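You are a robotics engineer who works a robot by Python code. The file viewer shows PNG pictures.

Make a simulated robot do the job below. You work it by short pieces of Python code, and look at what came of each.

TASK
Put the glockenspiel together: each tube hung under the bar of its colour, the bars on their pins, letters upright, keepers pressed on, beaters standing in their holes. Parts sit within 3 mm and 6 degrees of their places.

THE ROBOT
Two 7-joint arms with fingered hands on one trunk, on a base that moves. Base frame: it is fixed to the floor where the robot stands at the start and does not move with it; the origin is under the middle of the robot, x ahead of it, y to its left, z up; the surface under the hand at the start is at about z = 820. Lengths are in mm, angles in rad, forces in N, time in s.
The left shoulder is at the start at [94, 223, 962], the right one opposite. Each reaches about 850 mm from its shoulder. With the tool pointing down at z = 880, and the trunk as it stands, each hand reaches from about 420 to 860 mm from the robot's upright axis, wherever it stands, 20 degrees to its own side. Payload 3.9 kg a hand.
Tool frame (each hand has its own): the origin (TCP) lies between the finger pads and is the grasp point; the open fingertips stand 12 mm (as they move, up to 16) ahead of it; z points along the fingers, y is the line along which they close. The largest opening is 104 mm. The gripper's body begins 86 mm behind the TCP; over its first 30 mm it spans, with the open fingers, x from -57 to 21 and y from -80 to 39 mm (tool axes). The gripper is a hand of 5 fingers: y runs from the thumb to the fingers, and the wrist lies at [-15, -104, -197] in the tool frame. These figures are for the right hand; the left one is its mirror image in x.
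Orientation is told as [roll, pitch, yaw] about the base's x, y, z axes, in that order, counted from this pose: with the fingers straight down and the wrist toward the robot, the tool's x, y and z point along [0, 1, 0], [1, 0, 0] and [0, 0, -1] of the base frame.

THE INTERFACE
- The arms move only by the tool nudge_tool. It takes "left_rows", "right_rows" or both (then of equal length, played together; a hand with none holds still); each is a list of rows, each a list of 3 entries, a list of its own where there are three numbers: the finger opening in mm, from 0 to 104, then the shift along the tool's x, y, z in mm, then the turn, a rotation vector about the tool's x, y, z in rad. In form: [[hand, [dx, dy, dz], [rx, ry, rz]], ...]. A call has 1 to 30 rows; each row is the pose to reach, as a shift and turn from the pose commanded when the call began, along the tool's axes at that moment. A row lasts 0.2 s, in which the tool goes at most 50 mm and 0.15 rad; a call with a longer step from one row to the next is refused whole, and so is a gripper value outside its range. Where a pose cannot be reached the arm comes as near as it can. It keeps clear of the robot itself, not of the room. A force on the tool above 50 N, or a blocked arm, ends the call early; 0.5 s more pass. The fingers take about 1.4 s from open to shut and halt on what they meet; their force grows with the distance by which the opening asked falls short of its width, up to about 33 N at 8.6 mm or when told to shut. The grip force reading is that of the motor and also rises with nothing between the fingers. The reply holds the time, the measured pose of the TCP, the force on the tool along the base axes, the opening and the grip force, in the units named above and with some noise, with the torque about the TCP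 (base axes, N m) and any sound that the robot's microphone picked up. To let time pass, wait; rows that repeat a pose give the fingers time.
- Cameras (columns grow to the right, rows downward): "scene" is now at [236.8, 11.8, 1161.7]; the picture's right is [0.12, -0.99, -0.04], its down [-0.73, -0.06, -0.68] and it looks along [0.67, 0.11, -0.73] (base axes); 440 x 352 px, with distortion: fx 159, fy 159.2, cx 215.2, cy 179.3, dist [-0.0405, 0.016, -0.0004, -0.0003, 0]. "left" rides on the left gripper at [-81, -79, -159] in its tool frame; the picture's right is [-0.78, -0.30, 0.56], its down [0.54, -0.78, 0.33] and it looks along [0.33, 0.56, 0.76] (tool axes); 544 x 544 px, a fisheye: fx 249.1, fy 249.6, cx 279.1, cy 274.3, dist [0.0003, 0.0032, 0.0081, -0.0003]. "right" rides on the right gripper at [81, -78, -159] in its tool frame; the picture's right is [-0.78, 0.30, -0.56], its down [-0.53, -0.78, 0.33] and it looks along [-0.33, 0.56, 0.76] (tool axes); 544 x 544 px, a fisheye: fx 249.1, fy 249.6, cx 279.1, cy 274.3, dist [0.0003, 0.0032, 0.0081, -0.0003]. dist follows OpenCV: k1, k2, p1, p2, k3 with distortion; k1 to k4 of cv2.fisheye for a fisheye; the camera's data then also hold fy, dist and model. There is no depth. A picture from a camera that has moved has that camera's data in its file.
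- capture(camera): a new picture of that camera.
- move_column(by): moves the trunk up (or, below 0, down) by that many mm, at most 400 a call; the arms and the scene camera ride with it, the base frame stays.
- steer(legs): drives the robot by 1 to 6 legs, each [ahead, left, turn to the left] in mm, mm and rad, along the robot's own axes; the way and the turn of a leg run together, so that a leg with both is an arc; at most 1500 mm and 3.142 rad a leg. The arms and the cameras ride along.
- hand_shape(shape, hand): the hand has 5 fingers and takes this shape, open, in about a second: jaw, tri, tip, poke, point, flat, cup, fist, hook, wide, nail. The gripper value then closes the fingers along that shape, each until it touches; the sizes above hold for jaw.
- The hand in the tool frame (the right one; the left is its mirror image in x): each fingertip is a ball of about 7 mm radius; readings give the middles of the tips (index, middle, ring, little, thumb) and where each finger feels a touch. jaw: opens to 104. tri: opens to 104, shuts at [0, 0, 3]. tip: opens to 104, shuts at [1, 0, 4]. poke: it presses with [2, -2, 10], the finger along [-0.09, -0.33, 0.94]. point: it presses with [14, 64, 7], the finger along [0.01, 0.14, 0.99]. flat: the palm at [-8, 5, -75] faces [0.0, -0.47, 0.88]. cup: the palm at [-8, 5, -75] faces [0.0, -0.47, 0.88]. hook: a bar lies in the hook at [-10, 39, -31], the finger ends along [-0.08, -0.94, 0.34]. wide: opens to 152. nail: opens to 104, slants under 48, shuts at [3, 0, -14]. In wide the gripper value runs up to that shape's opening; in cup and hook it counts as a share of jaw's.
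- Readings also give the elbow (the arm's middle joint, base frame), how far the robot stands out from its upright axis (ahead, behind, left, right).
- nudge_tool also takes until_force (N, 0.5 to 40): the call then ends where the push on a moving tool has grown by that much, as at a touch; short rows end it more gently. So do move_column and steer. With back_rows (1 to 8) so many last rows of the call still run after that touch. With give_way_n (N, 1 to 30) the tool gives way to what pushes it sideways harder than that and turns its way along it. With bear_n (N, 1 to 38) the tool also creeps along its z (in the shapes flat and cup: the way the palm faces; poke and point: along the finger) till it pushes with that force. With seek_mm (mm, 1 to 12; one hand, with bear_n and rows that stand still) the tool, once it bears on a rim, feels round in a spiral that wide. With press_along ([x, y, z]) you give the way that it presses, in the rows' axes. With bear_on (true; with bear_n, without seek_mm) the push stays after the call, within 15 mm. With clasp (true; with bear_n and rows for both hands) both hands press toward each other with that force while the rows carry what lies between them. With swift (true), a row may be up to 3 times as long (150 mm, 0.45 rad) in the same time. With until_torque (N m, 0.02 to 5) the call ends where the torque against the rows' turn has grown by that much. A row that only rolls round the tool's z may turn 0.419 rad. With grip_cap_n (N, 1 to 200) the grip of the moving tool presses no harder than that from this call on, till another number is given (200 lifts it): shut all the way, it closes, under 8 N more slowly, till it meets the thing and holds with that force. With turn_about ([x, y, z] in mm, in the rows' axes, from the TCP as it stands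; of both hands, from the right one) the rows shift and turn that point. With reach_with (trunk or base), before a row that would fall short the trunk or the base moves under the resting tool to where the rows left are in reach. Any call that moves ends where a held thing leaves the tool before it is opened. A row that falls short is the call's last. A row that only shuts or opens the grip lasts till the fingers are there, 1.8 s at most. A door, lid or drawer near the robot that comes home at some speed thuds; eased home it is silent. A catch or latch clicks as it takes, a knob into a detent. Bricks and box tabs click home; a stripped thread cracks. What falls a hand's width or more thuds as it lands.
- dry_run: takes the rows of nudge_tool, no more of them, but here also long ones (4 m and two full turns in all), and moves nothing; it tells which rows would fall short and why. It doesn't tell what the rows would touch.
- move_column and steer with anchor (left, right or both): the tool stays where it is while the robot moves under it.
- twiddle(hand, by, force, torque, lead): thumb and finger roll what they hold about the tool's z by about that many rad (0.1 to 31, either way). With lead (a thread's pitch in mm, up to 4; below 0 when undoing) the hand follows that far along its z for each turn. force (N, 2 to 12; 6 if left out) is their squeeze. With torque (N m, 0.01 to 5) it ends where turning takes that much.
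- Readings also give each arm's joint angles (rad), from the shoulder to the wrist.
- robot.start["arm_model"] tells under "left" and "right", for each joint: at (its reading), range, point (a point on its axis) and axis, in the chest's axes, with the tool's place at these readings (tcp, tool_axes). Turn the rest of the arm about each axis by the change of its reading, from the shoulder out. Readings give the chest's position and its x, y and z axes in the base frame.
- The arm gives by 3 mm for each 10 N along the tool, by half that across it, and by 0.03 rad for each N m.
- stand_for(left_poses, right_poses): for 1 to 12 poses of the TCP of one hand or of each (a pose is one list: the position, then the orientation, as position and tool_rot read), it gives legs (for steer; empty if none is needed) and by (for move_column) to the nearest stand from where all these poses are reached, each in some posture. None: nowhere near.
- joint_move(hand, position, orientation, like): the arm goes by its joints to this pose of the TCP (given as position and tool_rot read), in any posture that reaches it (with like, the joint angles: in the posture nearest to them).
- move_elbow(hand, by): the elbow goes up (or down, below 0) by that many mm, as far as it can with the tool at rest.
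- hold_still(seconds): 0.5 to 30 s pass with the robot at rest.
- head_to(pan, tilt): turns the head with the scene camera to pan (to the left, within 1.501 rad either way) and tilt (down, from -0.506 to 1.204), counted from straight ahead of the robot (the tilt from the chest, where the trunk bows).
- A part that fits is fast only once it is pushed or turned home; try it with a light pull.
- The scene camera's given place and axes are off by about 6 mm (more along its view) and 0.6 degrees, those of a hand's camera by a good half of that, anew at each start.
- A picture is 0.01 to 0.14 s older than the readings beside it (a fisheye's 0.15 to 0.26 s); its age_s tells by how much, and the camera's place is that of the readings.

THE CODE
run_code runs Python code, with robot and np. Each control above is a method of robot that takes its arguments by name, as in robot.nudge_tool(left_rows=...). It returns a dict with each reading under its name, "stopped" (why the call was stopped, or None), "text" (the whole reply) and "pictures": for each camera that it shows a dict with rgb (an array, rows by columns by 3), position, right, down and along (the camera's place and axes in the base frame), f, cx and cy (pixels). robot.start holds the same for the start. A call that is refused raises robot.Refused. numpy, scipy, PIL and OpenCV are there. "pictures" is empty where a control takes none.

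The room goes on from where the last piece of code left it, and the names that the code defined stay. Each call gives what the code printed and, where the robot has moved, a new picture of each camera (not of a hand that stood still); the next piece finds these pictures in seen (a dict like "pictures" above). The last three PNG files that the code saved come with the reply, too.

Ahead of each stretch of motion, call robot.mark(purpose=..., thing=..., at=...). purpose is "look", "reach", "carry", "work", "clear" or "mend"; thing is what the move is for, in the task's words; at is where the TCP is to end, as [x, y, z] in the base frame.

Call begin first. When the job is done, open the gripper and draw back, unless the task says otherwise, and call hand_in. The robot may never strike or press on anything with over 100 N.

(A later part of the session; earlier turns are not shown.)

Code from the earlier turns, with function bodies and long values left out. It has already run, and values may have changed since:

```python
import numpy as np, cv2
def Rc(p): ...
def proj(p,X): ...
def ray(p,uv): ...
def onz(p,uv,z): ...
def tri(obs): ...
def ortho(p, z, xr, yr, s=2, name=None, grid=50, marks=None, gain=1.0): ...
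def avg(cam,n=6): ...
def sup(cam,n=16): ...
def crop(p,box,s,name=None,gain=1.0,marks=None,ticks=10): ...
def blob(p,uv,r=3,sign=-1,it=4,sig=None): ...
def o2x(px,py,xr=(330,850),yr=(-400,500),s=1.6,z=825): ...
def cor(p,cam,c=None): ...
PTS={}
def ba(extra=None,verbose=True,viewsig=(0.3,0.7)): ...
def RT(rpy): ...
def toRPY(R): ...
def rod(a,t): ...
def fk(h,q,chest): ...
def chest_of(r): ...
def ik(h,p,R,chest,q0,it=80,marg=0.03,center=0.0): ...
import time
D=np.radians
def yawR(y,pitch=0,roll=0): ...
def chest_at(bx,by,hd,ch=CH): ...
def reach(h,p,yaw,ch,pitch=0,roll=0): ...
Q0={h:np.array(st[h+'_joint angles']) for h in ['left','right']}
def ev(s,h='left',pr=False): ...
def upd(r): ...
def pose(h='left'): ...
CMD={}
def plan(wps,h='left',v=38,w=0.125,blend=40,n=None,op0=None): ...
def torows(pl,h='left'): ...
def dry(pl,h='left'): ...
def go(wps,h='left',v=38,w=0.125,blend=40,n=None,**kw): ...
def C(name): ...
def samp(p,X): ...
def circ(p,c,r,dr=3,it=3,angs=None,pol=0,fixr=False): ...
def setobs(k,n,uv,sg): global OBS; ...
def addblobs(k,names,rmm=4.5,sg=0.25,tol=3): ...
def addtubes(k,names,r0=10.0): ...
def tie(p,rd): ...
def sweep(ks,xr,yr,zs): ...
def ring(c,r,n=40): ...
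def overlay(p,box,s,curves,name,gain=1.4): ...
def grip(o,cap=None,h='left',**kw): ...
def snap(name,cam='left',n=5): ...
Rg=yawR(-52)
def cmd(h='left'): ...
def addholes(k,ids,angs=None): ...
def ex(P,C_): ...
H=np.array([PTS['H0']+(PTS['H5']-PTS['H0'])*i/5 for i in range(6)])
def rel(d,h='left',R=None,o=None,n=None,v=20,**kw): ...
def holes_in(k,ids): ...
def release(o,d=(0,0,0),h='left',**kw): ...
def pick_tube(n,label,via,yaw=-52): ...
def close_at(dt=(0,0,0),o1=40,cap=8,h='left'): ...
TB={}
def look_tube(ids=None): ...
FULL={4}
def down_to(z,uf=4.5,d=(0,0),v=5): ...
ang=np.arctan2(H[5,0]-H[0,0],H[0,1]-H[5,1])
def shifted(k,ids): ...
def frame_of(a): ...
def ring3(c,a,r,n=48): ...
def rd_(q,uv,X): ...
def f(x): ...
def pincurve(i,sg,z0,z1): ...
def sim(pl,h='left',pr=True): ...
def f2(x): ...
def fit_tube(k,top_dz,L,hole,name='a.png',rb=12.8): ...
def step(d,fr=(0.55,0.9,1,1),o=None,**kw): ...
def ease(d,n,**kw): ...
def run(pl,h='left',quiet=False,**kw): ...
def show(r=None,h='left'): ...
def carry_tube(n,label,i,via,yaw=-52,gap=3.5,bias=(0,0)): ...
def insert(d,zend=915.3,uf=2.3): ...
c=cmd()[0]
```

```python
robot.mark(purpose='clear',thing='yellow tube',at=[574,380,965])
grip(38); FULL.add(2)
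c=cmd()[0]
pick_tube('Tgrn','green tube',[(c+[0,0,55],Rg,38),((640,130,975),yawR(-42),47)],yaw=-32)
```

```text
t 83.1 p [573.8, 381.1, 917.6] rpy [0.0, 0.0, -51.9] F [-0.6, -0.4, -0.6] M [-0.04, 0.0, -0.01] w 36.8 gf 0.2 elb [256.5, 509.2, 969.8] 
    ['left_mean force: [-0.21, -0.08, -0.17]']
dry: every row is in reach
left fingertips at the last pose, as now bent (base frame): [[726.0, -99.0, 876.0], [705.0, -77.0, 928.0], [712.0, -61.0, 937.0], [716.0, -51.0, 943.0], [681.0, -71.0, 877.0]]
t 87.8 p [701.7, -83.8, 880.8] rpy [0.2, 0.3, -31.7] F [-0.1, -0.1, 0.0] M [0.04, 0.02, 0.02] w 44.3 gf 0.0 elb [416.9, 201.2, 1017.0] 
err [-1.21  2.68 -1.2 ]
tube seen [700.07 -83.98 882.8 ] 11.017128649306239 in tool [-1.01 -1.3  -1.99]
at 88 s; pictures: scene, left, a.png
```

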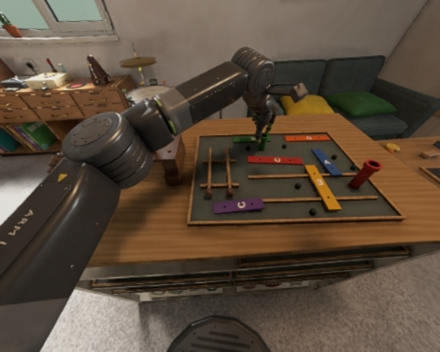

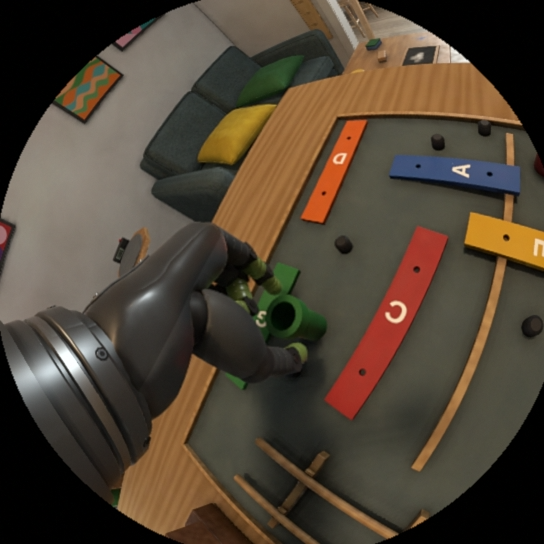

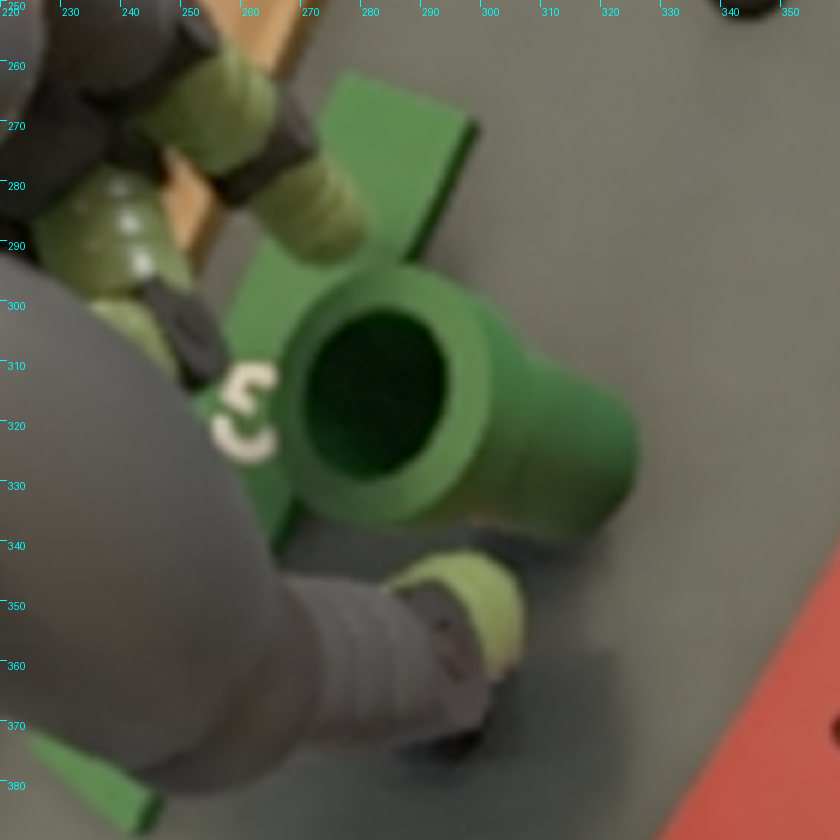

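```python
def holes_in(k,ids):
    p=C(k); ds=[]
    for i in ids:
        if i in FULL: c,rr,e=circ(p,H[i]+[0,0,11],10.7,dr=3,pol=1); c=c-[0,0,11]
        else: c,rr,e=circ(p,H[i],13.2,dr=2.2)
        print(k,i,np.round((c-H[i])[:2],2).tolist(),round(rr,2),round(e,2))
        if e<0.35: ds.append(c-H[i])
    return np.mean(ds,0)
def look_tube(ids=None):
    k='o_'+TB['n']; i=TB['i']; snap(k)
    ids=ids or [j for j in range(6) if j!=i and abs(j-i)<=2]
    d=holes_in(k,ids)
    ct,cb=fit_tube(k,TB['top_dz'],TB['L'],H[i]+d); TB['d']=H[i]+d-cb; TB['ct']=ct; TB['cb']=cb
    print('true-cmd',(pose()[0]-d-cmd()[0])); return TB['d']
close_at((-0.6,-0.3,-0.5),o1=40,cap=14)
carry_tube('Tgrn','green tube',3,[(640,130)],gap=3,bias=(0,-1.2))
```

```text
t 89.6 p [702.9, -85.8, 879.6] rpy [0.2, 0.3, -31.7] F [-0.3, 0.9, 0.5] M [0.01, -0.01, -0.04] w 29.4 gf 9.8 elb [416.3, 200.4, 1019.8] 
    ['left_touch: [[-1.7, 14.7, 4.3], -, -, -, [-2.1, -17.0, 1.9]]']
top [700.01 -87.32 882.81] 10.96 0.13 bot [700.7  -87.09 829.51] 0.11 hole [580.28 333.44 903.59] d [-120.43  420.54   74.08]
dry: every row is in reach
left fingertips at the last pose, as now bent (base frame): [[593.0, 318.0, 953.0], [586.0, 341.0, 1009.0], [597.0, 353.0, 1016.0], [607.0, 361.0, 1023.0], [569.0, 351.0, 954.0]]
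t 94.6 p [582.8, 334.3, 955.4] rpy [0.1, 0.3, -51.7] F [0.1, 0.1, -0.7] M [0.0, -0.02, 0.02] w 27.2 gf 14.8 elb [284.1, 492.6, 994.4] 
    ['left_touch: [[-1.4, 14.4, 4.3], -, -, -, [-1.8, -15.9, 2.6]]']
err [ 0.01  1.63 -1.28]
o_Tgrn 1 [-0.44, 0.73] 10.77 0.15
o_Tgrn 2 [0.89, 0.3] 10.87 0.11
o_Tgrn 4 [-0.94, 0.8] 10.77 0.2
o_Tgrn 5 [0.51, 0.72] 10.77 0.25
top [579.23 333.3  958.61] 10.86 0.12 bot [579.78 333.12 905.31] 0.31 hole [580.28 334.08 903.59] d [ 0.5   0.96 -1.72]
true-cmd [ 0.01  0.99 -1.28]
at 95 s; pictures: scene, left, b.png, a.png
```

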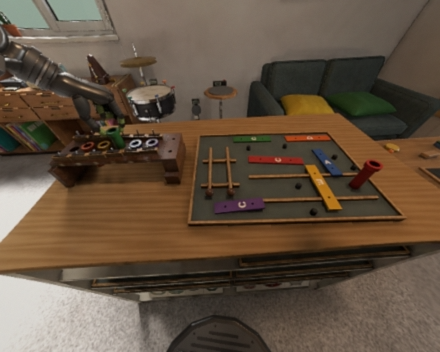

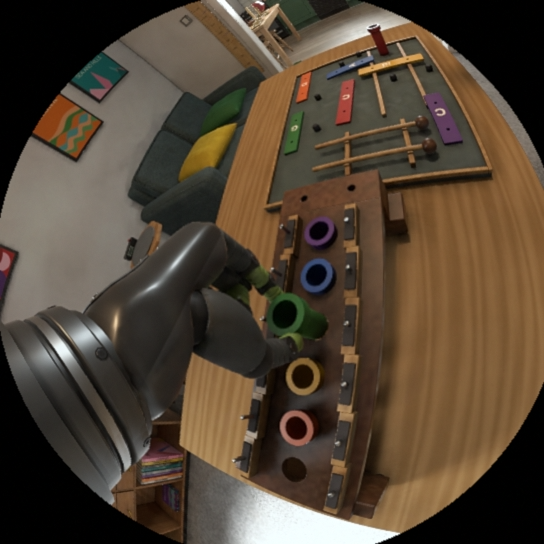

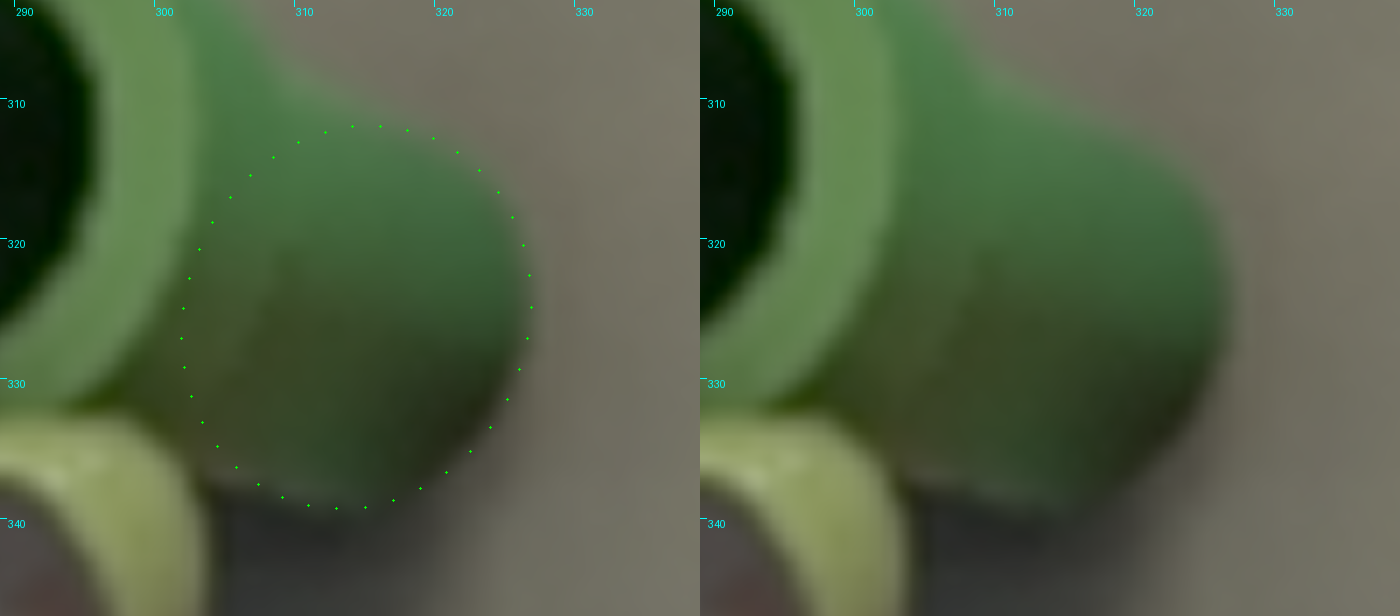

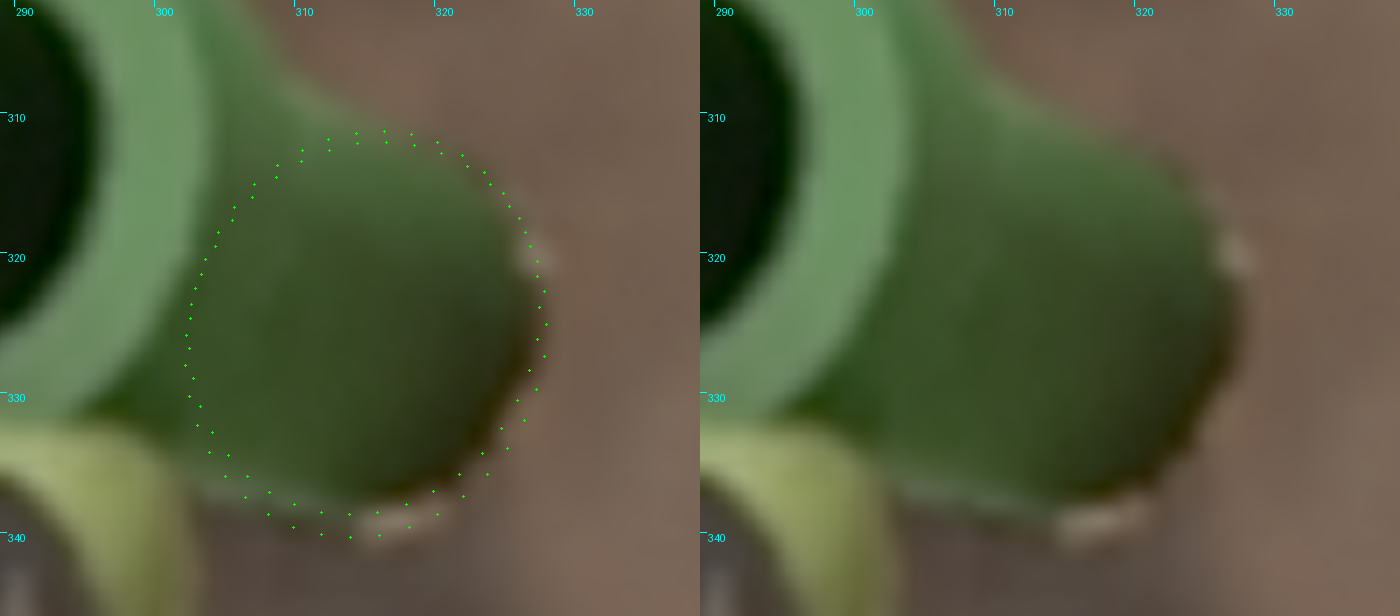

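```python
r=insert([0.3,1.3,-1.7],zend=916.0,uf=2.0)
```

```text
t 98.2 p [582.0, 334.0, 914.8] rpy [0.1, 0.2, -51.7] F [0.5, 1.1, 0.7] M [0.02, -0.04, 0.03] w 27.2 gf 14.1 elb [268.5, 503.2, 982.6] 
    ['left_touch: [[-0.6, 15.1, 3.7], -, -, -, [-1.9, -16.5, 1.7]]']
at 98 s; pictures: scene, left, b.png
```

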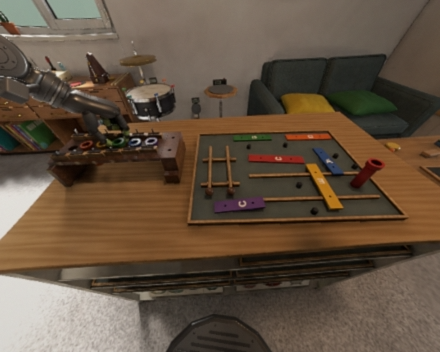

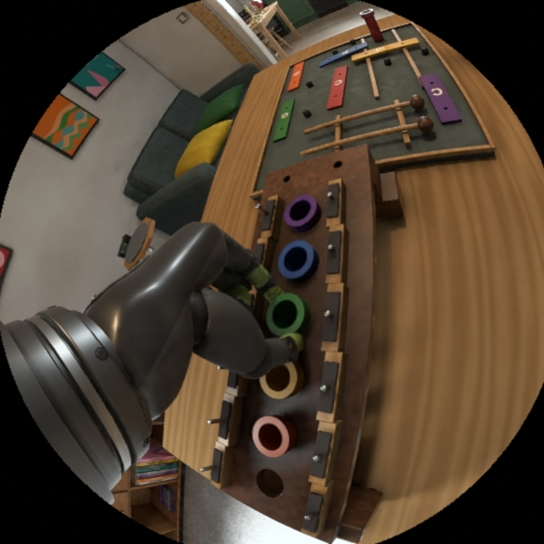

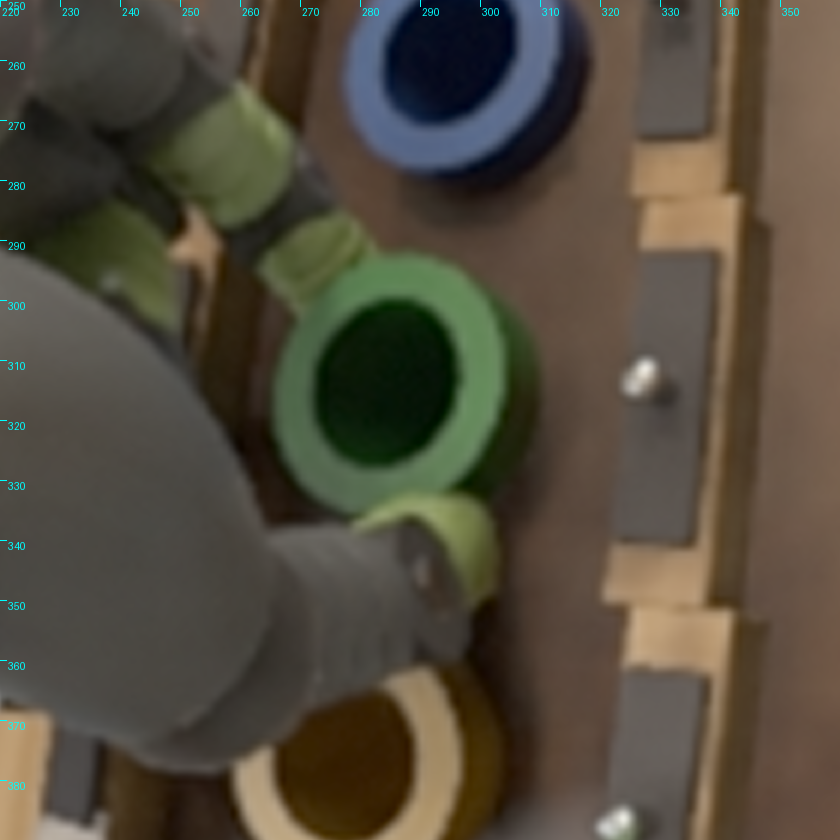

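```python
robot.mark(purpose='clear',thing='green tube',at=[560,290,1010])
grip(37); FULL.add(3)
c=cmd()[0]
r=go([(c+[0,0,55],Rg,38),((560,270,1010),yawR(-35),47)],blend=25)
CH1=chest_of(r); chest_at.__defaults__=(CH1,); print(CH1[0])
Q0['left']=np.array(r['left_joint angles'])
T={'Tred':((553,-325,910),-15),'TredH':((553,-325,960),-15),'hang':((561,473,1030),-52),
'pur':((457,-12,842),9),'pl_pur':((593,240,950),-82),'blu':((643,-278,842),-83),'bluH':((643,-278,900),-83),'grn':((753,-56,835),7),
'yel+':((538,-229,846),97),'yel+H':((538,-229,875),97),'org':((776,-259,835),7),'orgH':((776,-259,870),7),
'pl_red':((561,473,925),-82),'pl_redH':((561,473,955),-82),'k4':((620,-343,835),-20),'k6':((457,-187,835),-20),'kp0':((608,479,960),-52)}
res=[]
for hd in [-10,-15,-20,-25,-30]:
    for by in [-100,-70,-40,-10,20]:
        for n_ in [0,22,45]:
            bx=(n_-by*np.sin(ang))/np.cos(ang); b,o=ev((bx,by,hd)); res.append((round(b),(round(bx),by,hd),o))
for x in sorted(res)[:14]: print(x)
```

```text
t 99.6 p [582.1, 333.5, 914.6] rpy [0.1, 0.2, -51.7] F [-0.5, -0.4, 0.6] M [0.0, -0.01, 0.0] w 37.7 gf 0.1 elb [268.5, 503.2, 982.6] 
    ['left_mean force: [-0.15, 0.34, 0.94]', 'left_touch: [[-3.1, 26.7, 11.6], -, -, -, -]']
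t 101.2 p [559.8, 270.3, 1008.6] rpy [-0.1, 0.2, -34.7] F [0.7, 0.1, 0.1] M [-0.05, 0.01, 0.0] w 46.9 gf 0.1 elb [283.6, 484.1, 1026.5] 
[ 58.8   1.9 973.1]
(28, (24, -10, -25), ['pur 17', 'yel+H 10'])
(28, (28, -40, -20), ['pur 20', 'yel+H 6'])
(31, (1, -10, -30), ['pur 23', 'yel+H 6'])
(34, (5, -40, -25), ['pur 25', 'pl_redH 7'])
(34, (47, -10, -25), ['pur 32'])
(35, (43, 20, -30), ['pur 26', 'yel+H 8'])
(38, (19, 20, -30), ['pur 12', 'yel+ 6', 'yel+H 18'])
(38, (51, -40, -20), ['pur 37'])
(40, (24, -10, -30), ['pur 39'])
(42, (55, -70, -15), ['pur 41'])
(43, (28, -40, -25), ['pur 43'])
(55, (47, -10, -30), ['pur 55'])
(59, (32, -70, -20), ['pur 44', 'pl_redH 14'])
(59, (47, -10, -20), ['pur 10', 'yel+ 18', 'yel+H 27', 'orgH 3'])
at 101 s; pictures: scene, left
```

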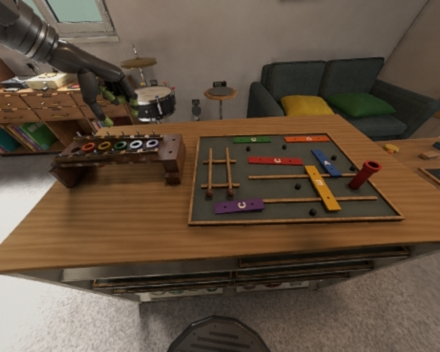

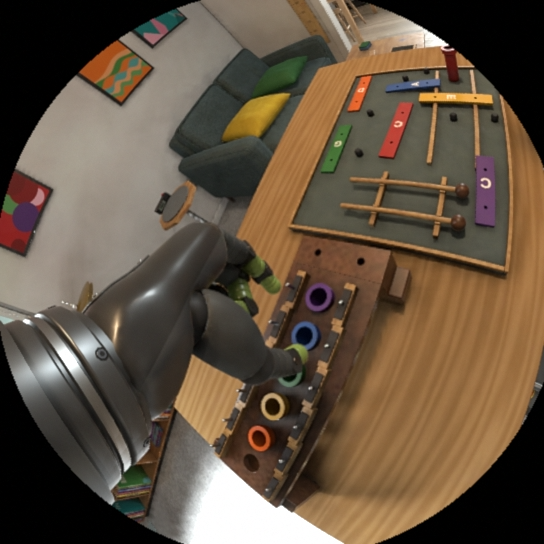

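```python
snap('preB')
robot.mark(purpose='reach',thing='red tube',at=[553,-325,910])
r=upd(robot.steer(legs=[[35,-12,D(-25)]])); print(r['text'])
CMD.pop('left',None)
p=snap('B0'); crop(p,(100,60,544,460),3,'a.png',1.3,[proj(p,PTS[n]) for n in PTS if n[0]!='k'],ticks=20)
```

```text
clock: 103.0
left_position: [652.9, -8.8, 1008.9]
left_tool_rot: [0.001, 0.0, -1.043]
left_force: [0.3, 0.1, 0.7]
left_moment: [-0.05, -0.02, -0.05]
left_grip_width: 46.6
left_grip_force: 0.0
left_shape: tip
left_fingertips: [[0.2, 31.0, 4.1], [8.9, -4.0, -47.9], [25.1, -6.4, -55.6], [36.0, -7.6, -61.9], [-0.4, -32.4, 3.1]]
left_joint angles: [2.166, 0.97, -1.171, 1.578, 1.716, -1.559, 0.079]
left_elbow: [490.3, 299.3, 1025.2]
right_position: [297.0, -362.7, 1162.5]
right_tool_rot: [0.0, -0.001, -0.435]
right_force: [-0.2, 0.3, 0.3]
right_moment: [0.0, -0.03, -0.01]
right_grip_width: 103.9
right_grip_force: 0.2
right_shape: jaw
right_fingertips: [[6.2, 58.2, 3.2], [-10.9, 59.5, 4.3], [-27.9, 58.9, -0.2], [-42.8, 56.6, -18.5], [-0.1, -59.4, 2.1]]
right_joint angles: [2.787, 0.778, -1.265, 1.723, -1.281, 2.018, -2.1]
right_elbow: [63.3, -518.2, 1160.6]
trunk travel left (down, up): [-99.0, 292.0]
robot x, y, heading: [29.9, -19.8, -0.434]
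stands out: [613.0, 446.0, 558.0, 513.0]
chest position: [83.9, -42.6, 972.4]
chest axes: [[0.8654, -0.4025, -0.2984], [0.4215, 0.9068, -0.0008], [0.2709, -0.1251, 0.9544]]
head pan, tilt: [0.129, 0.524]
at 103 s; pictures: scene, right, left, a.png
```

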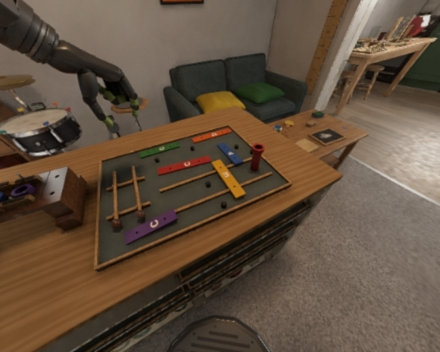

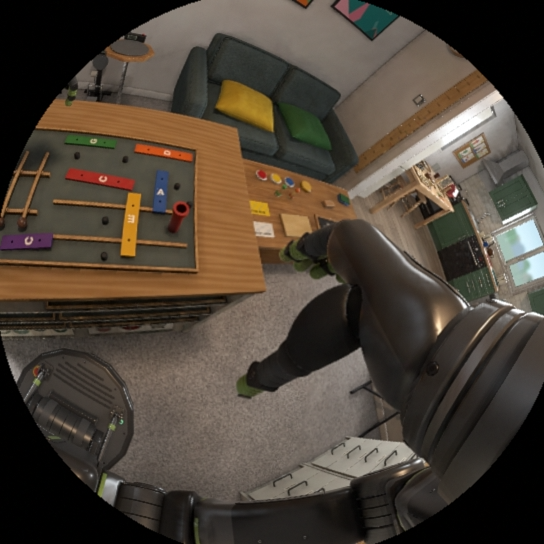

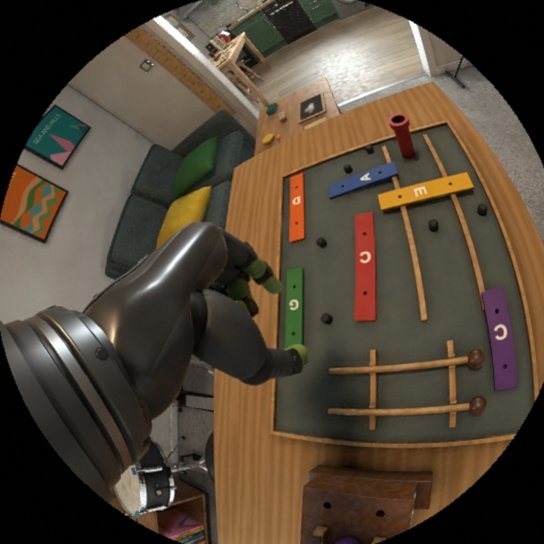

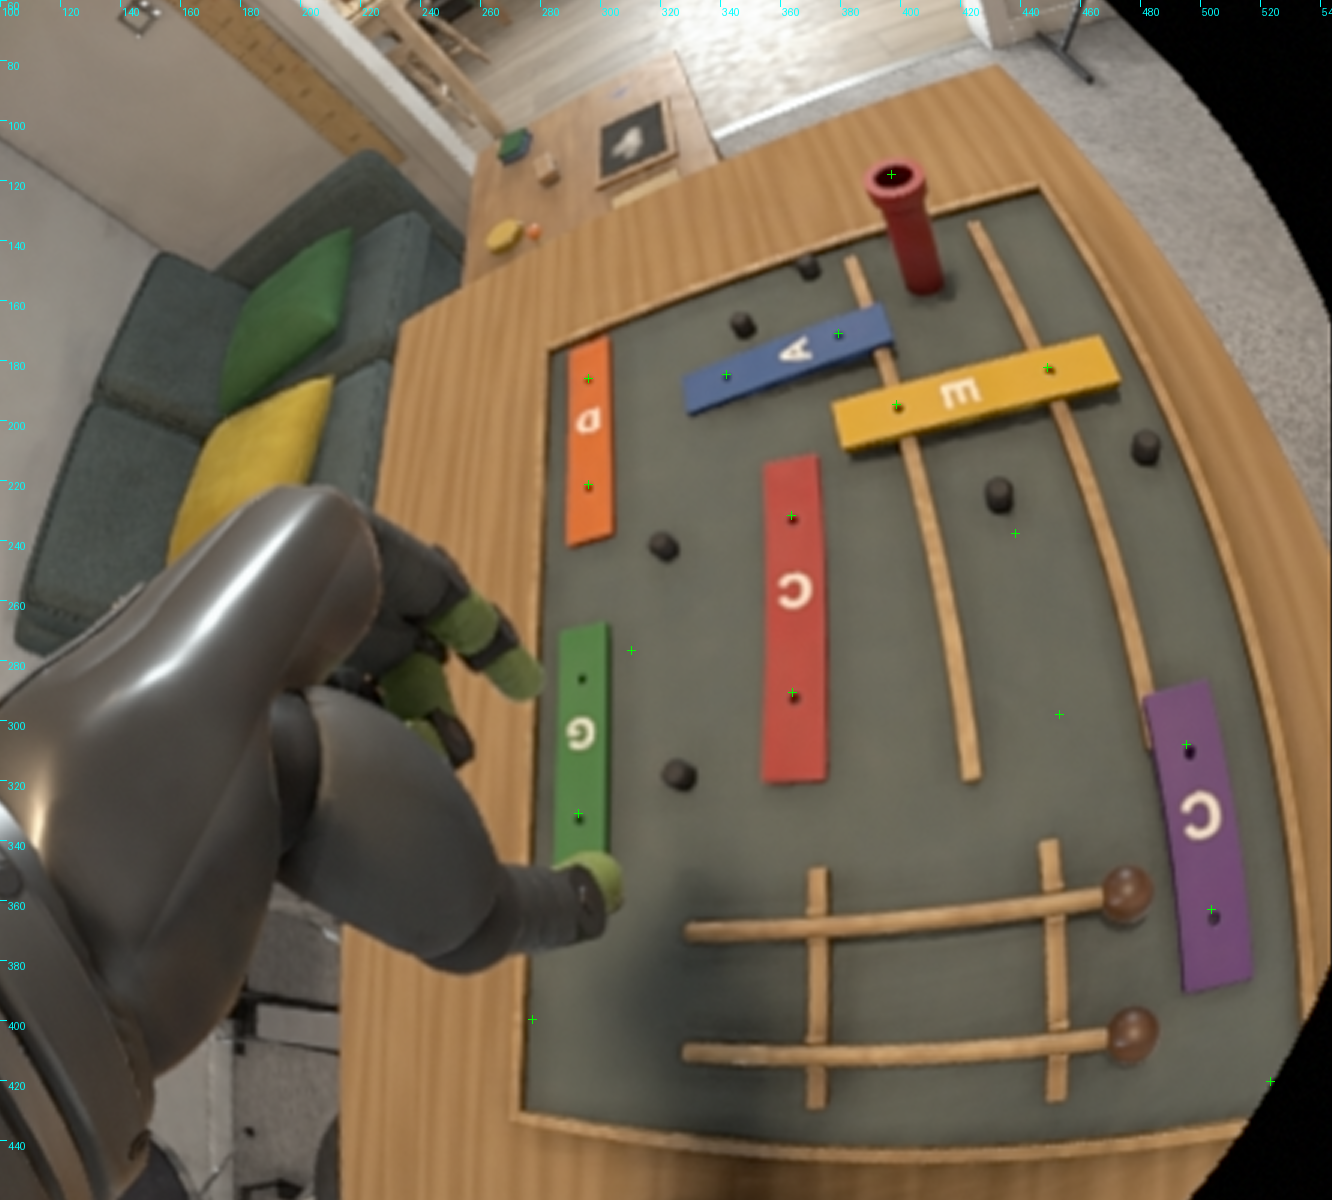

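```python
HM=np.zeros((544,544),np.uint8); cv2.fillPoly(HM,[np.array([(0,315),(70,300),(130,255),(190,215),(220,218),(255,245),(290,285),(312,345),(312,370),(265,390),(235,385),(195,365),(175,410),(150,430),(120,510),(0,544)],np.int32)],1)
def vis(uv): return 8<uv[0]<536 and 8<uv[1]<536 and np.hypot(uv[0]-279,uv[1]-274)<272 and not HM[int(uv[1]),int(uv[0])]
PTS['grn2']=onz(C('B0'),blob(C('B0'),(294,286),3),834.3)
BH=['red1','red2','pur1','pur2','yel1','yel2','blu1','blu2','org1','org2','grn1','grn2','bh1','bh2']
def auto(k,names=BH,maxd=480):
    p=C(k); got=[]
    for n in names:
        uv=proj(p,PTS[n]); d=np.linalg.norm(PTS[n]-p['position'])
        if not vis(uv) or d>maxd or (p['position'][2]-PTS[n][2])/d<0.4: continue
        r=max(2.5,(8 if n[:2]=='bh' else 4.8)*p['f']/d); u2=blob(p,uv,r,it=8)
        g=p['rgb'].max(2); cval=cv2.getRectSubPix(g.astype(np.float32),(1,1),tuple(map(float,u2)))[0,0]
        rg=np.array([cv2.getRectSubPix(g.astype(np.float32),(1,1),(float(u2[0]+r*np.cos(a)),float(u2[1]+r*np.sin(a))))[0,0] for a in np.linspace(0,6.28,12)])
        if np.linalg.norm(u2-uv)<3.2 and cval<0.8*rg.min(): setobs(k,n,u2,0.25); got.append(n)
    return got
for k in ['B0','preB','pre_Torg','pre_Tpur','pre_Tyel','pre_Tgrn','h4','o_Tpur']: print(k,auto(k))
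for k in ['B0','pre_Torg','pre_Tpur']: addtubes(k,['Tred'],10.5)
t=time.time(); ba(ex,verbose=2,viewsig=(0.8,1.8)); print(time.time()-t)
```

```text
B0 ['red1', 'red2', 'pur1', 'pur2', 'yel1', 'yel2', 'blu1', 'blu2', 'org1', 'grn2', 'bh1', 'bh2']
preB ['pur1', 'pur2', 'bh1', 'bh2']
pre_Torg ['pur1', 'pur2', 'yel1', 'yel2', 'blu1', 'blu2']
pre_Tpur ['red2', 'yel1', 'yel2', 'blu1', 'blu2']
pre_Tyel ['red1', 'red2', 'yel1', 'blu1', 'blu2', 'org1', 'grn1', 'grn2', 'bh1']
pre_Tgrn ['blu1', 'org1', 'org2']
h4 ['red1', 'pur1', 'pur2', 'grn1', 'bh1', 'bh2']
o_Tpur ['red1', 'pur1', 'pur2', 'grn1', 'bh1', 'bh2']
B0 Tred [ 552.44 -323.16  910.73] 10.64 0.31
pre_Torg Tred [ 553.37 -321.4   910.73] 10.63 0.28
pre_Tpur Tred [ 552.39 -320.97  910.73] 10.32 0.3
cost 36.3 n 440
scene [ 2.24 -5.56 -6.74 -2.51 10.23  0.41] +- [1.67 2.   2.02 3.89 3.27 2.54]
left [-0.63  2.35  4.09 -4.59  0.98 -6.06] +- [0.89 0.98 1.74 1.67 1.57 1.58]
right [ 1.05  2.73  0.07 -2.82  1.84 -0.42] +- [1.71 1.6  1.88 2.73 2.73 2.38]
B0 rms 0.10 [ 0.25 -1.08  1.71 -0.02  0.65  0.89] []
L0 rms 0.09 [ 0.12  0.29  0.85 -0.78 -0.75 -1.01] []
L1 rms 0.09 [ 0.78  0.86  0.24 -0.13  0.8   1.63] []
L2b rms 0.08 [-0.64  0.08  1.03 -0.81 -1.16 -0.76] []
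R0 rms 0.08 [ 0.07  0.18  0.   -0.35  0.24 -0.05] []
S0 rms 0.14 [ 0.06 -0.12 -0.06 -0.1   0.36  0.02] []
g rms 0.10 [-0.66  1.08 -1.    0.58 -0.81 -0.17] []
h1 rms 0.07 [ 0.01  0.35 -0.79  0.45  1.45 -0.19] []
h4 rms 0.10 [-0.25  0.57 -1.06 -0.67 -0.11  1.41] []
o_Tpur rms 0.04 [ 0.07 -0.11  0.25 -0.22  0.01 -0.05] []
preB rms 0.08 [ 0.85 -0.11  0.27 -0.18  0.79 -0.38] []
pre_Tgrn rms 0.08 [-0.85 -0.36  0.62 -0.26 -1.1  -0.94] []
pre_Torg rms 0.08 [ 0.43 -0.06 -1.25  0.37  0.11 -0.57] []
pre_Tpur rms 0.05 [-0.18 -0.8  -0.27  0.86 -0.28 -0.23] []
pre_Tyel rms 0.05 [-0.2  -0.67 -0.12  0.33  0.3  -0.1 ] []
red1 [639.73 -76.54 834.56] [1.05 0.91 1.9 ]
red2 [ 642.17 -170.14  834.5 ] [1.11 0.98 1.91]
pur1 [451.49  21.61 836.96] [0.96 0.84 1.84]
pur2 [462.52 -43.31 843.02] [0.97 0.86 1.85]
yel1 [ 580.28 -222.29  843.58] [1.11 1.02 1.92]
yel2 [ 497.65 -232.6   843.45] [1.08 1.05 1.94]
blu1 [ 679.46 -271.84  836.72] [1.22 1.14 1.97]
blu2 [ 608.22 -280.59  842.17] [1.19 1.13 1.96]
org1 [ 769.55 -212.83  834.56] [1.3  1.08 1.92]
org2 [ 780.14 -300.59  834.57] [1.46 1.27 1.93]
grn1 [748.48 -15.86 834.62] [1.14 0.93 1.92]
grn2 [758.21 -91.89 834.  ] [1.36 1.15 2.19]
bh1 [629.39 190.06 903.93] [1.01 0.86 1.83]
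bh2 [570.22 182.   903.94] [0.98 0.84 1.82]
Tyel [720.78  81.04 893.34] [1.2  0.94 1.95]
Tgrn [701.58 -84.95 882.8 ] [1.25 1.01 2.  ]
Torg [ 532.87 -112.32  901.3 ] [1.04 0.93 1.87]
Tpur [519.89 -52.19 869.3 ] [1.02 0.89 1.88]
Tblu [435.16  81.08 877.4 ] [1.02 0.85 2.04]
Tred [ 553.76 -322.85  910.33] [1.2  1.28 1.94]
H0 [560.38 472.58 903.94] [1.21 1.33 1.86]
H1 [566.99 426.07 903.92] [1.18 1.21 1.86]
H5 [592.54 240.24 903.91] [1.09 0.95 1.86]
2.135375738143921
at 103 s; pictures: none, as the robot has not moved
```

```python
H=np.array([PTS['H0']+(PTS['H5']-PTS['H0'])*i/5 for i in range(6)]); ZT=829.8
ang=np.arctan2(H[5,0]-H[0,0],H[0,1]-H[5,1]); FU=np.array([np.cos(ang),np.sin(ang),0]); FW=np.array([np.sin(ang),-np.cos(ang),0])
pick_tube('Tred','red tube',[],yaw=-35)
```

```text
dry: every row is in reach
left fingertips at the last pose, as now bent (base frame): [[579.0, -341.0, 905.0], [556.0, -314.0, 957.0], [563.0, -300.0, 964.0], [569.0, -290.0, 971.0], [528.0, -306.0, 906.0]]
t 106.5 p [553.8, -323.5, 908.6] rpy [0.2, -0.1, -35.2] F [1.1, -0.7, 0.1] M [0.02, -0.01, -0.02] w 43.9 gf 0.1 elb [513.5, 46.0, 1048.2] 
err [-0.82 -0.65 -0.93]
tube seen [ 551.21 -322.32  910.33] 10.880152170390346 in tool [-0.52 -2.8  -1.74]
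at 106 s; pictures: scene, left, a.png
```

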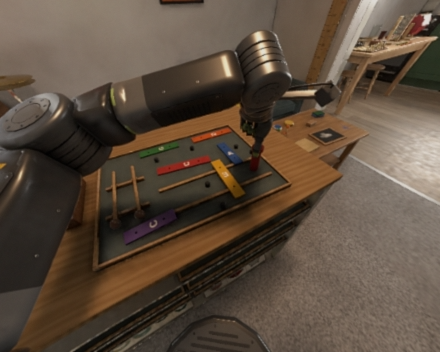

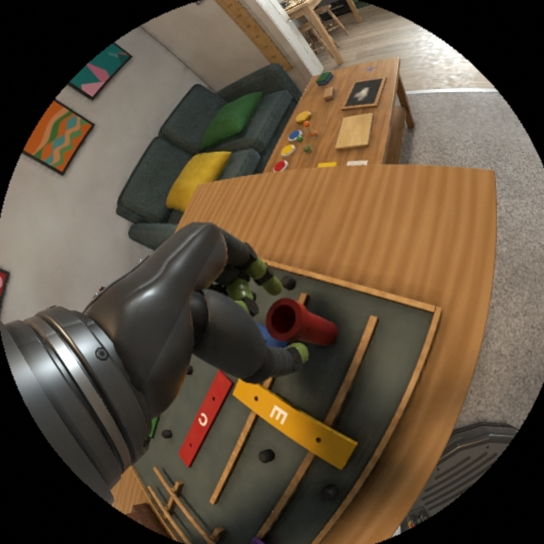

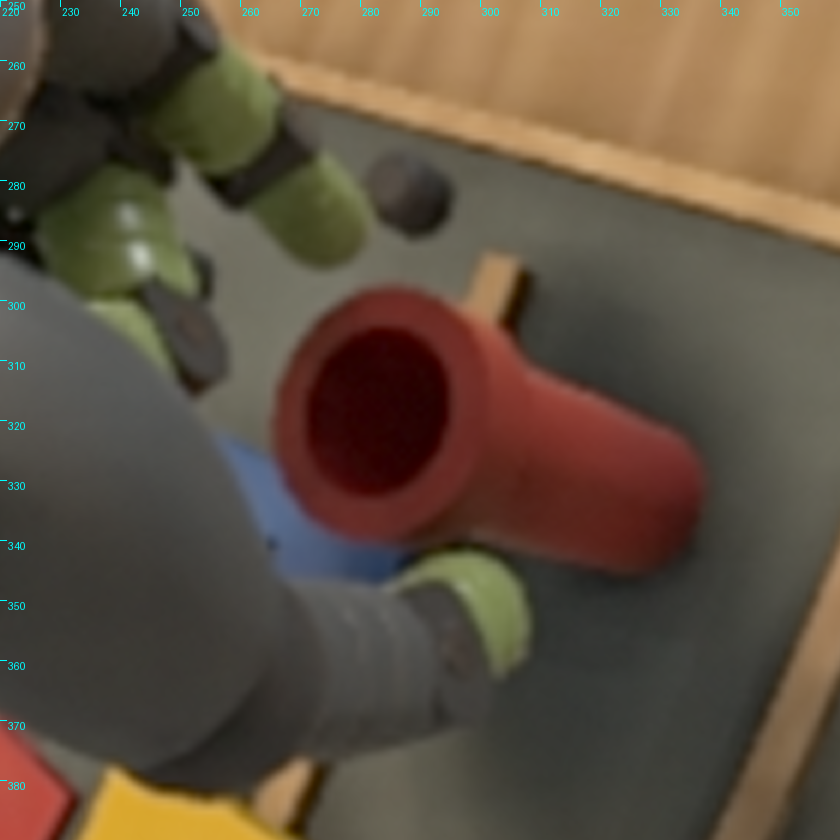

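```python
close_at((-0.6,-1.7,-0.3),o1=40,cap=14)
carry_tube('Tred','red tube',0,[(610,60)],gap=3.5,bias=(0,-0.8))
```

```text
t 108.1 p [552.6, -323.5, 910.2] rpy [0.2, -0.1, -35.2] F [0.3, -0.6, 0.0] M [-0.03, 0.03, 0.02] w 26.0 gf 13.7 elb [513.5, 46.0, 1048.2] 
    ['left_touch: [[-0.5, 15.4, 4.3], -, -, -, [-0.6, -17.2, 3.3]]']
top [ 551.64 -324.11  910.33] 11.1 0.13 bot [ 551.31 -323.94  829.8 ] 0.29 hole [560.38 472.58 903.94] d [  9.06 796.52  74.14]
dry: left hand would fall short: row 21, 22, 23, 24, 25, 26, 27, 28, 29 (row 21: joint 6 at its end (1 is at the shoulder); short by 31.0 mm and 0.0 rad; another posture of the arm reaches the last pose; with reach_with the robot looks for a place from which the rows are in reach)
left fingertips at the last pose, as now bent (base frame): [[574.0, 456.0, 984.0], [567.0, 478.0, 1041.0], [577.0, 491.0, 1048.0], [585.0, 498.0, 1054.0], [548.0, 488.0, 985.0]]
at 108 s; pictures: scene, left, b.png
```

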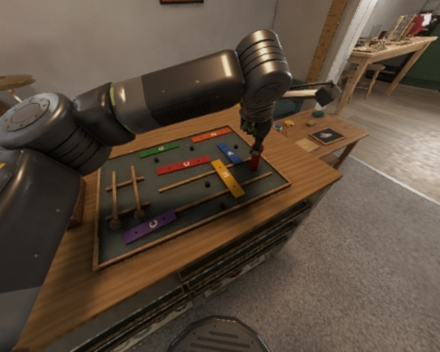

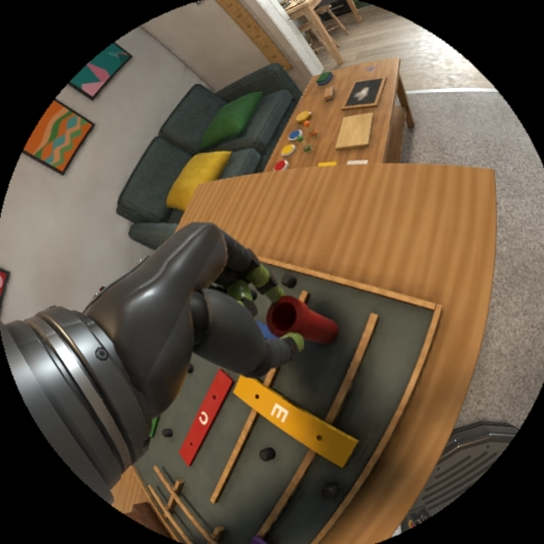

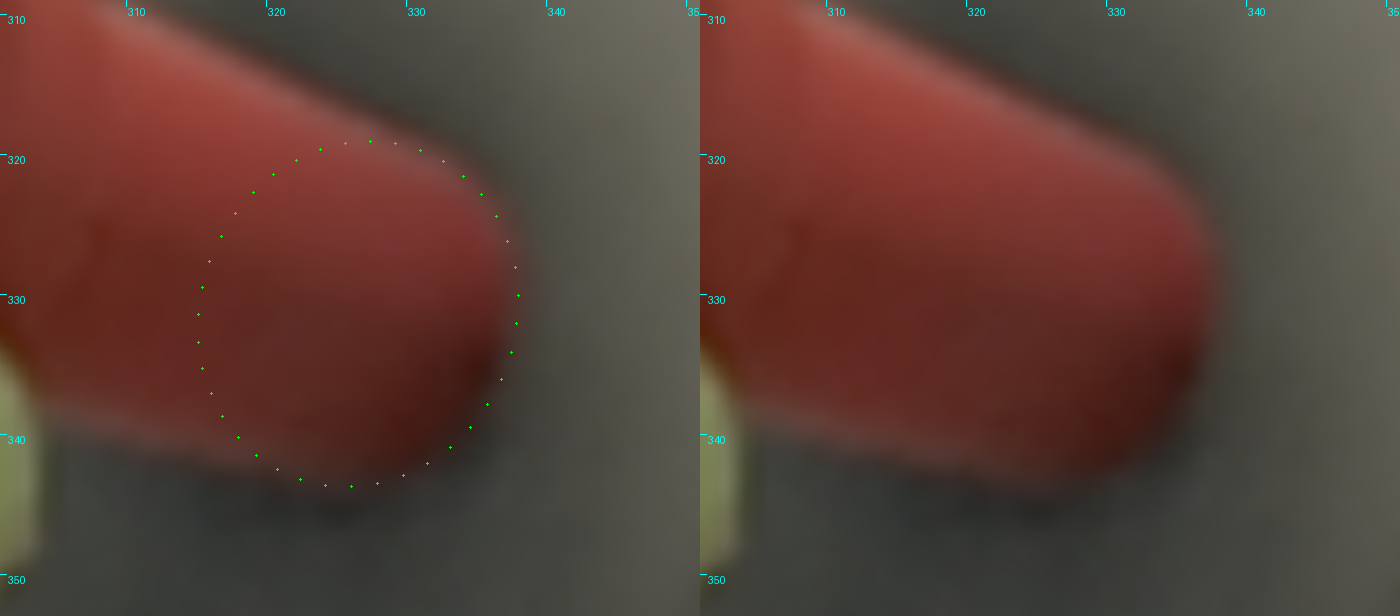

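```python
def drytest(wps,**kw):
    pl=plan(wps,**kw); k=max(1,int(np.ceil(len(pl)/30))); r=robot.dry_run(left_rows=torows(pl[::-1][::k][::-1])); return r['text'].split('\n')[0][:230]
c0,Rc0=cmd()
for y in [-40,-25,-10,5]:
    print(y,drytest([(c0+[0,0,70],Rc0,0),((610,60,1035),yawR(-35),0),((560,473,1035),yawR(y),0),((560,473,915),yawR(y),0)]))
for i in range(6):
    print('bar',i,drytest([(c0+[0,0,40],Rc0,0),((610,60,955),yawR(-60),0),(H[i]*[1,1,0]+[0,0,955],yawR(-82),0),(H[i]*[1,1,0]+[0,0,925],yawR(-82),0)]))
```

```text
-40 every row is in reach
-25 every row is in reach
-10 every row is in reach
5 every row is in reach
bar 0 every row is in reach
bar 1 every row is in reach
bar 2 every row is in reach
bar 3 every row is in reach
bar 4 every row is in reach
bar 5 every row is in reach
at 108 s; pictures: scene
```

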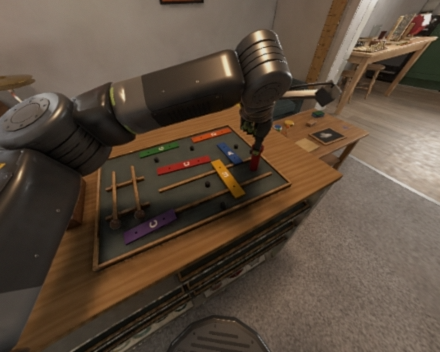

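```python
n='Tred';i=0;P,R=pose(); top_dz=PTS[n][2]-P[2]; L=PTS[n][2]-ZT
off=R.T@(np.array([551.4,-324.0,910.33])-P); R2=yawR(-35)
tgt=H[0]+[0,-0.8,L+3.8]-R2@off; c0,Rc0=cmd(); zc=955+L
pl=plan([(c0+[0,10,60],Rc0,0),((605,60,zc),R2,0),((tgt[0],tgt[1],zc),R2,0),(tgt+[0,0,5],R2,0)],blend=25,v=42)+[(tgt+[0,0,1.5],R2,0),(tgt+[0,0,0.2],R2,0),(tgt,R2,0)]
print(len(pl)); d=dry(pl)
if 'every row' in d['text']:
    robot.mark(purpose='carry',thing='red tube',at=(H[0]+[0,0,11]).round().tolist())
    r=run(pl); TB.update(n=n,top_dz=top_dz,L=L,i=0); look_tube([1,2,3])
```

```text
26
dry: every row is in reach
left fingertips at the last pose, as now bent (base frame): [[577.0, 460.0, 984.0], [564.0, 480.0, 1041.0], [570.0, 495.0, 1048.0], [575.0, 504.0, 1054.0], [544.0, 484.0, 985.0]]
t 114.6 p [562.7, 471.1, 987.2] rpy [0.1, -0.1, -35.1] F [-0.1, 1.1, -0.1] M [-0.02, -0.03, 0.02] w 25.7 gf 13.2 elb [264.7, 466.4, 993.5] 
    ['left_touch: [[-1.1, 14.5, 4.8], -, -, -, [-0.3, -16.3, 3.1]]']
o_Tred 1 [0.75, 0.47] 10.67 0.16
o_Tred 2 [2.28, -0.01] 10.84 0.21
o_Tred 3 [0.66, -0.4] 10.63 0.22
top [561.59 470.24 987.33] 10.83 0.12 bot [560.41 472.71 906.8 ] 0.25 hole [561.61 472.61 903.94] d [ 1.2  -0.1  -2.86]
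true-cmd [-0.1  -1.21 -0.94]
at 115 s; pictures: scene, left, a.png
```

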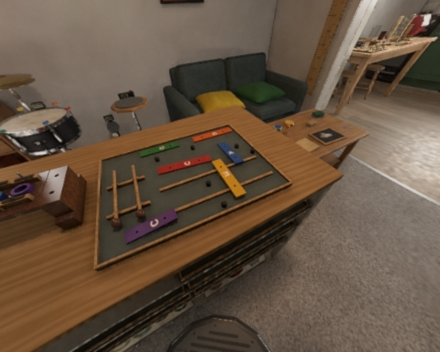

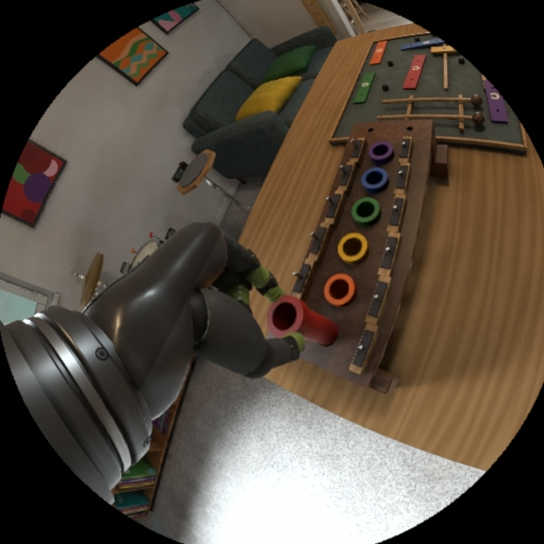

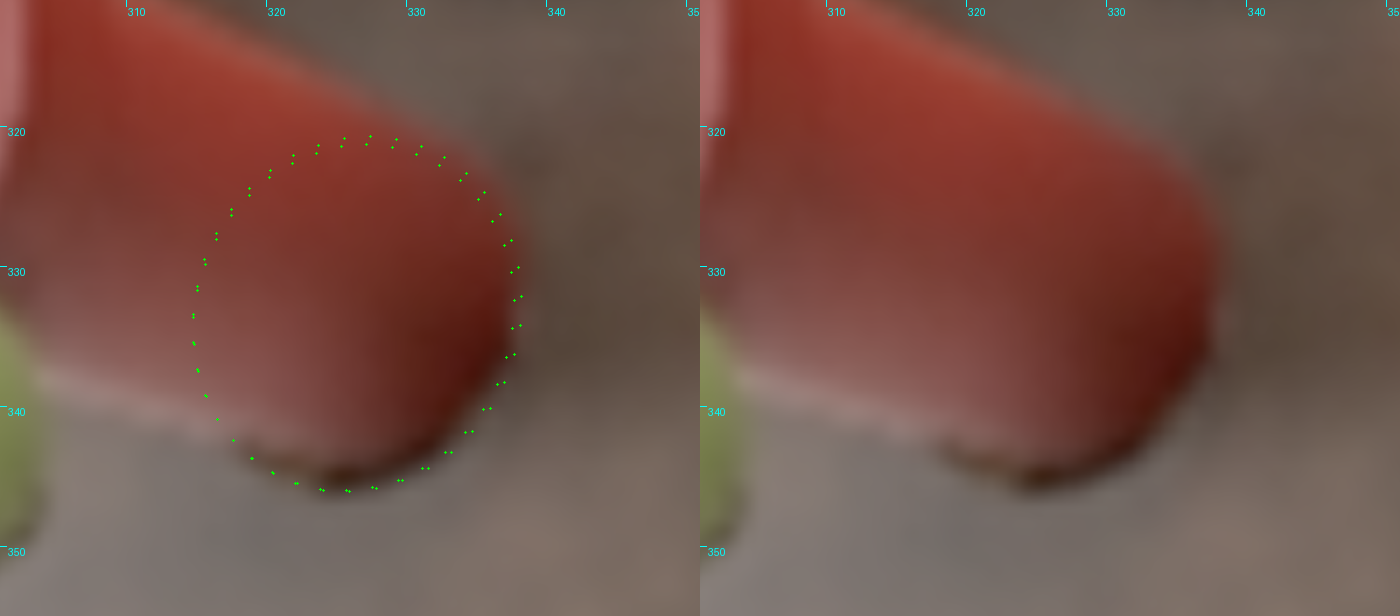

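```python
uvb=proj(C('g_Tred'),np.array([551.31,-323.94,829.8])); p=C('o_Tred'); cb=onz(p,uvb,906.8); print(uvb,cb)
print(proj(C('g_Tred'),np.array([551.64,-324.11,910.33])),proj(p,TB['ct']))
hole=H[0]+[1.3,0.3,0]; print(hole-cb)
overlay(p,(300,310,350,355),16,[ring(cb,12.8),ring(hole,13.3)],'a.png',1.8)
```

```text
[326.37 331.35] [561.32 470.53 906.8 ]
[283.3  315.85] [283.59 315.65]
[ 0.36  2.36 -2.86]
at 115 s; pictures: a.png
```

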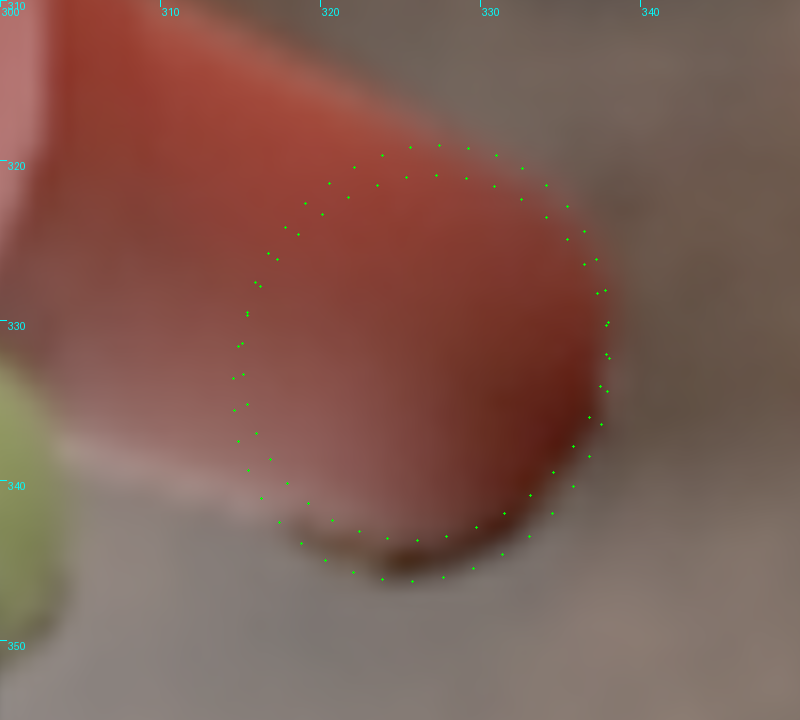

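```python
def look_tube(ids=None):
    k='o_'+TB['n']; snap(k); d=holes_in(k,[1,2])-np.array([0.22,-0.12,0]); p=C(k)
    cb=onz(p,uvb,pose()[0][2]+TB['top_dz']-TB['L']); hole=H[0]+d; print('d',hole-cb,'true-cmd',pose()[0]-d-cmd()[0])
    overlay(p,(300,310,350,355),16,[ring(cb,12.8),ring(hole,13.3)],'a.png',1.8); return hole-cb
r=insert([0.4,1.8,-2.9],zend=916.0,uf=2.0)
```

```text
t 117.1 p [561.7, 473.4, 980.9] rpy [0.1, -0.1, -35.2] F [-0.5, 0.4, 1.6] M [0.0, 0.01, -0.01] w 25.1 gf 14.3 elb [260.4, 467.0, 990.3] STOP: stopped in row 10 (left hand): the force on the tool changed by as much as was asked; the commanded pose now l
    ['left_touch: [[-0.6, 14.9, 3.4], -, -, -, [-1.2, -16.6, 2.5]]']
o_Tred 1 [-1.1, 1.26] 10.65 0.21
o_Tred 2 [0.18, 1.04] 10.71 0.21
d [-0.64  1.14  3.44] true-cmd [ 0.41 -1.96  0.  ]
at 117 s; pictures: scene, left, b.png, a.png
```

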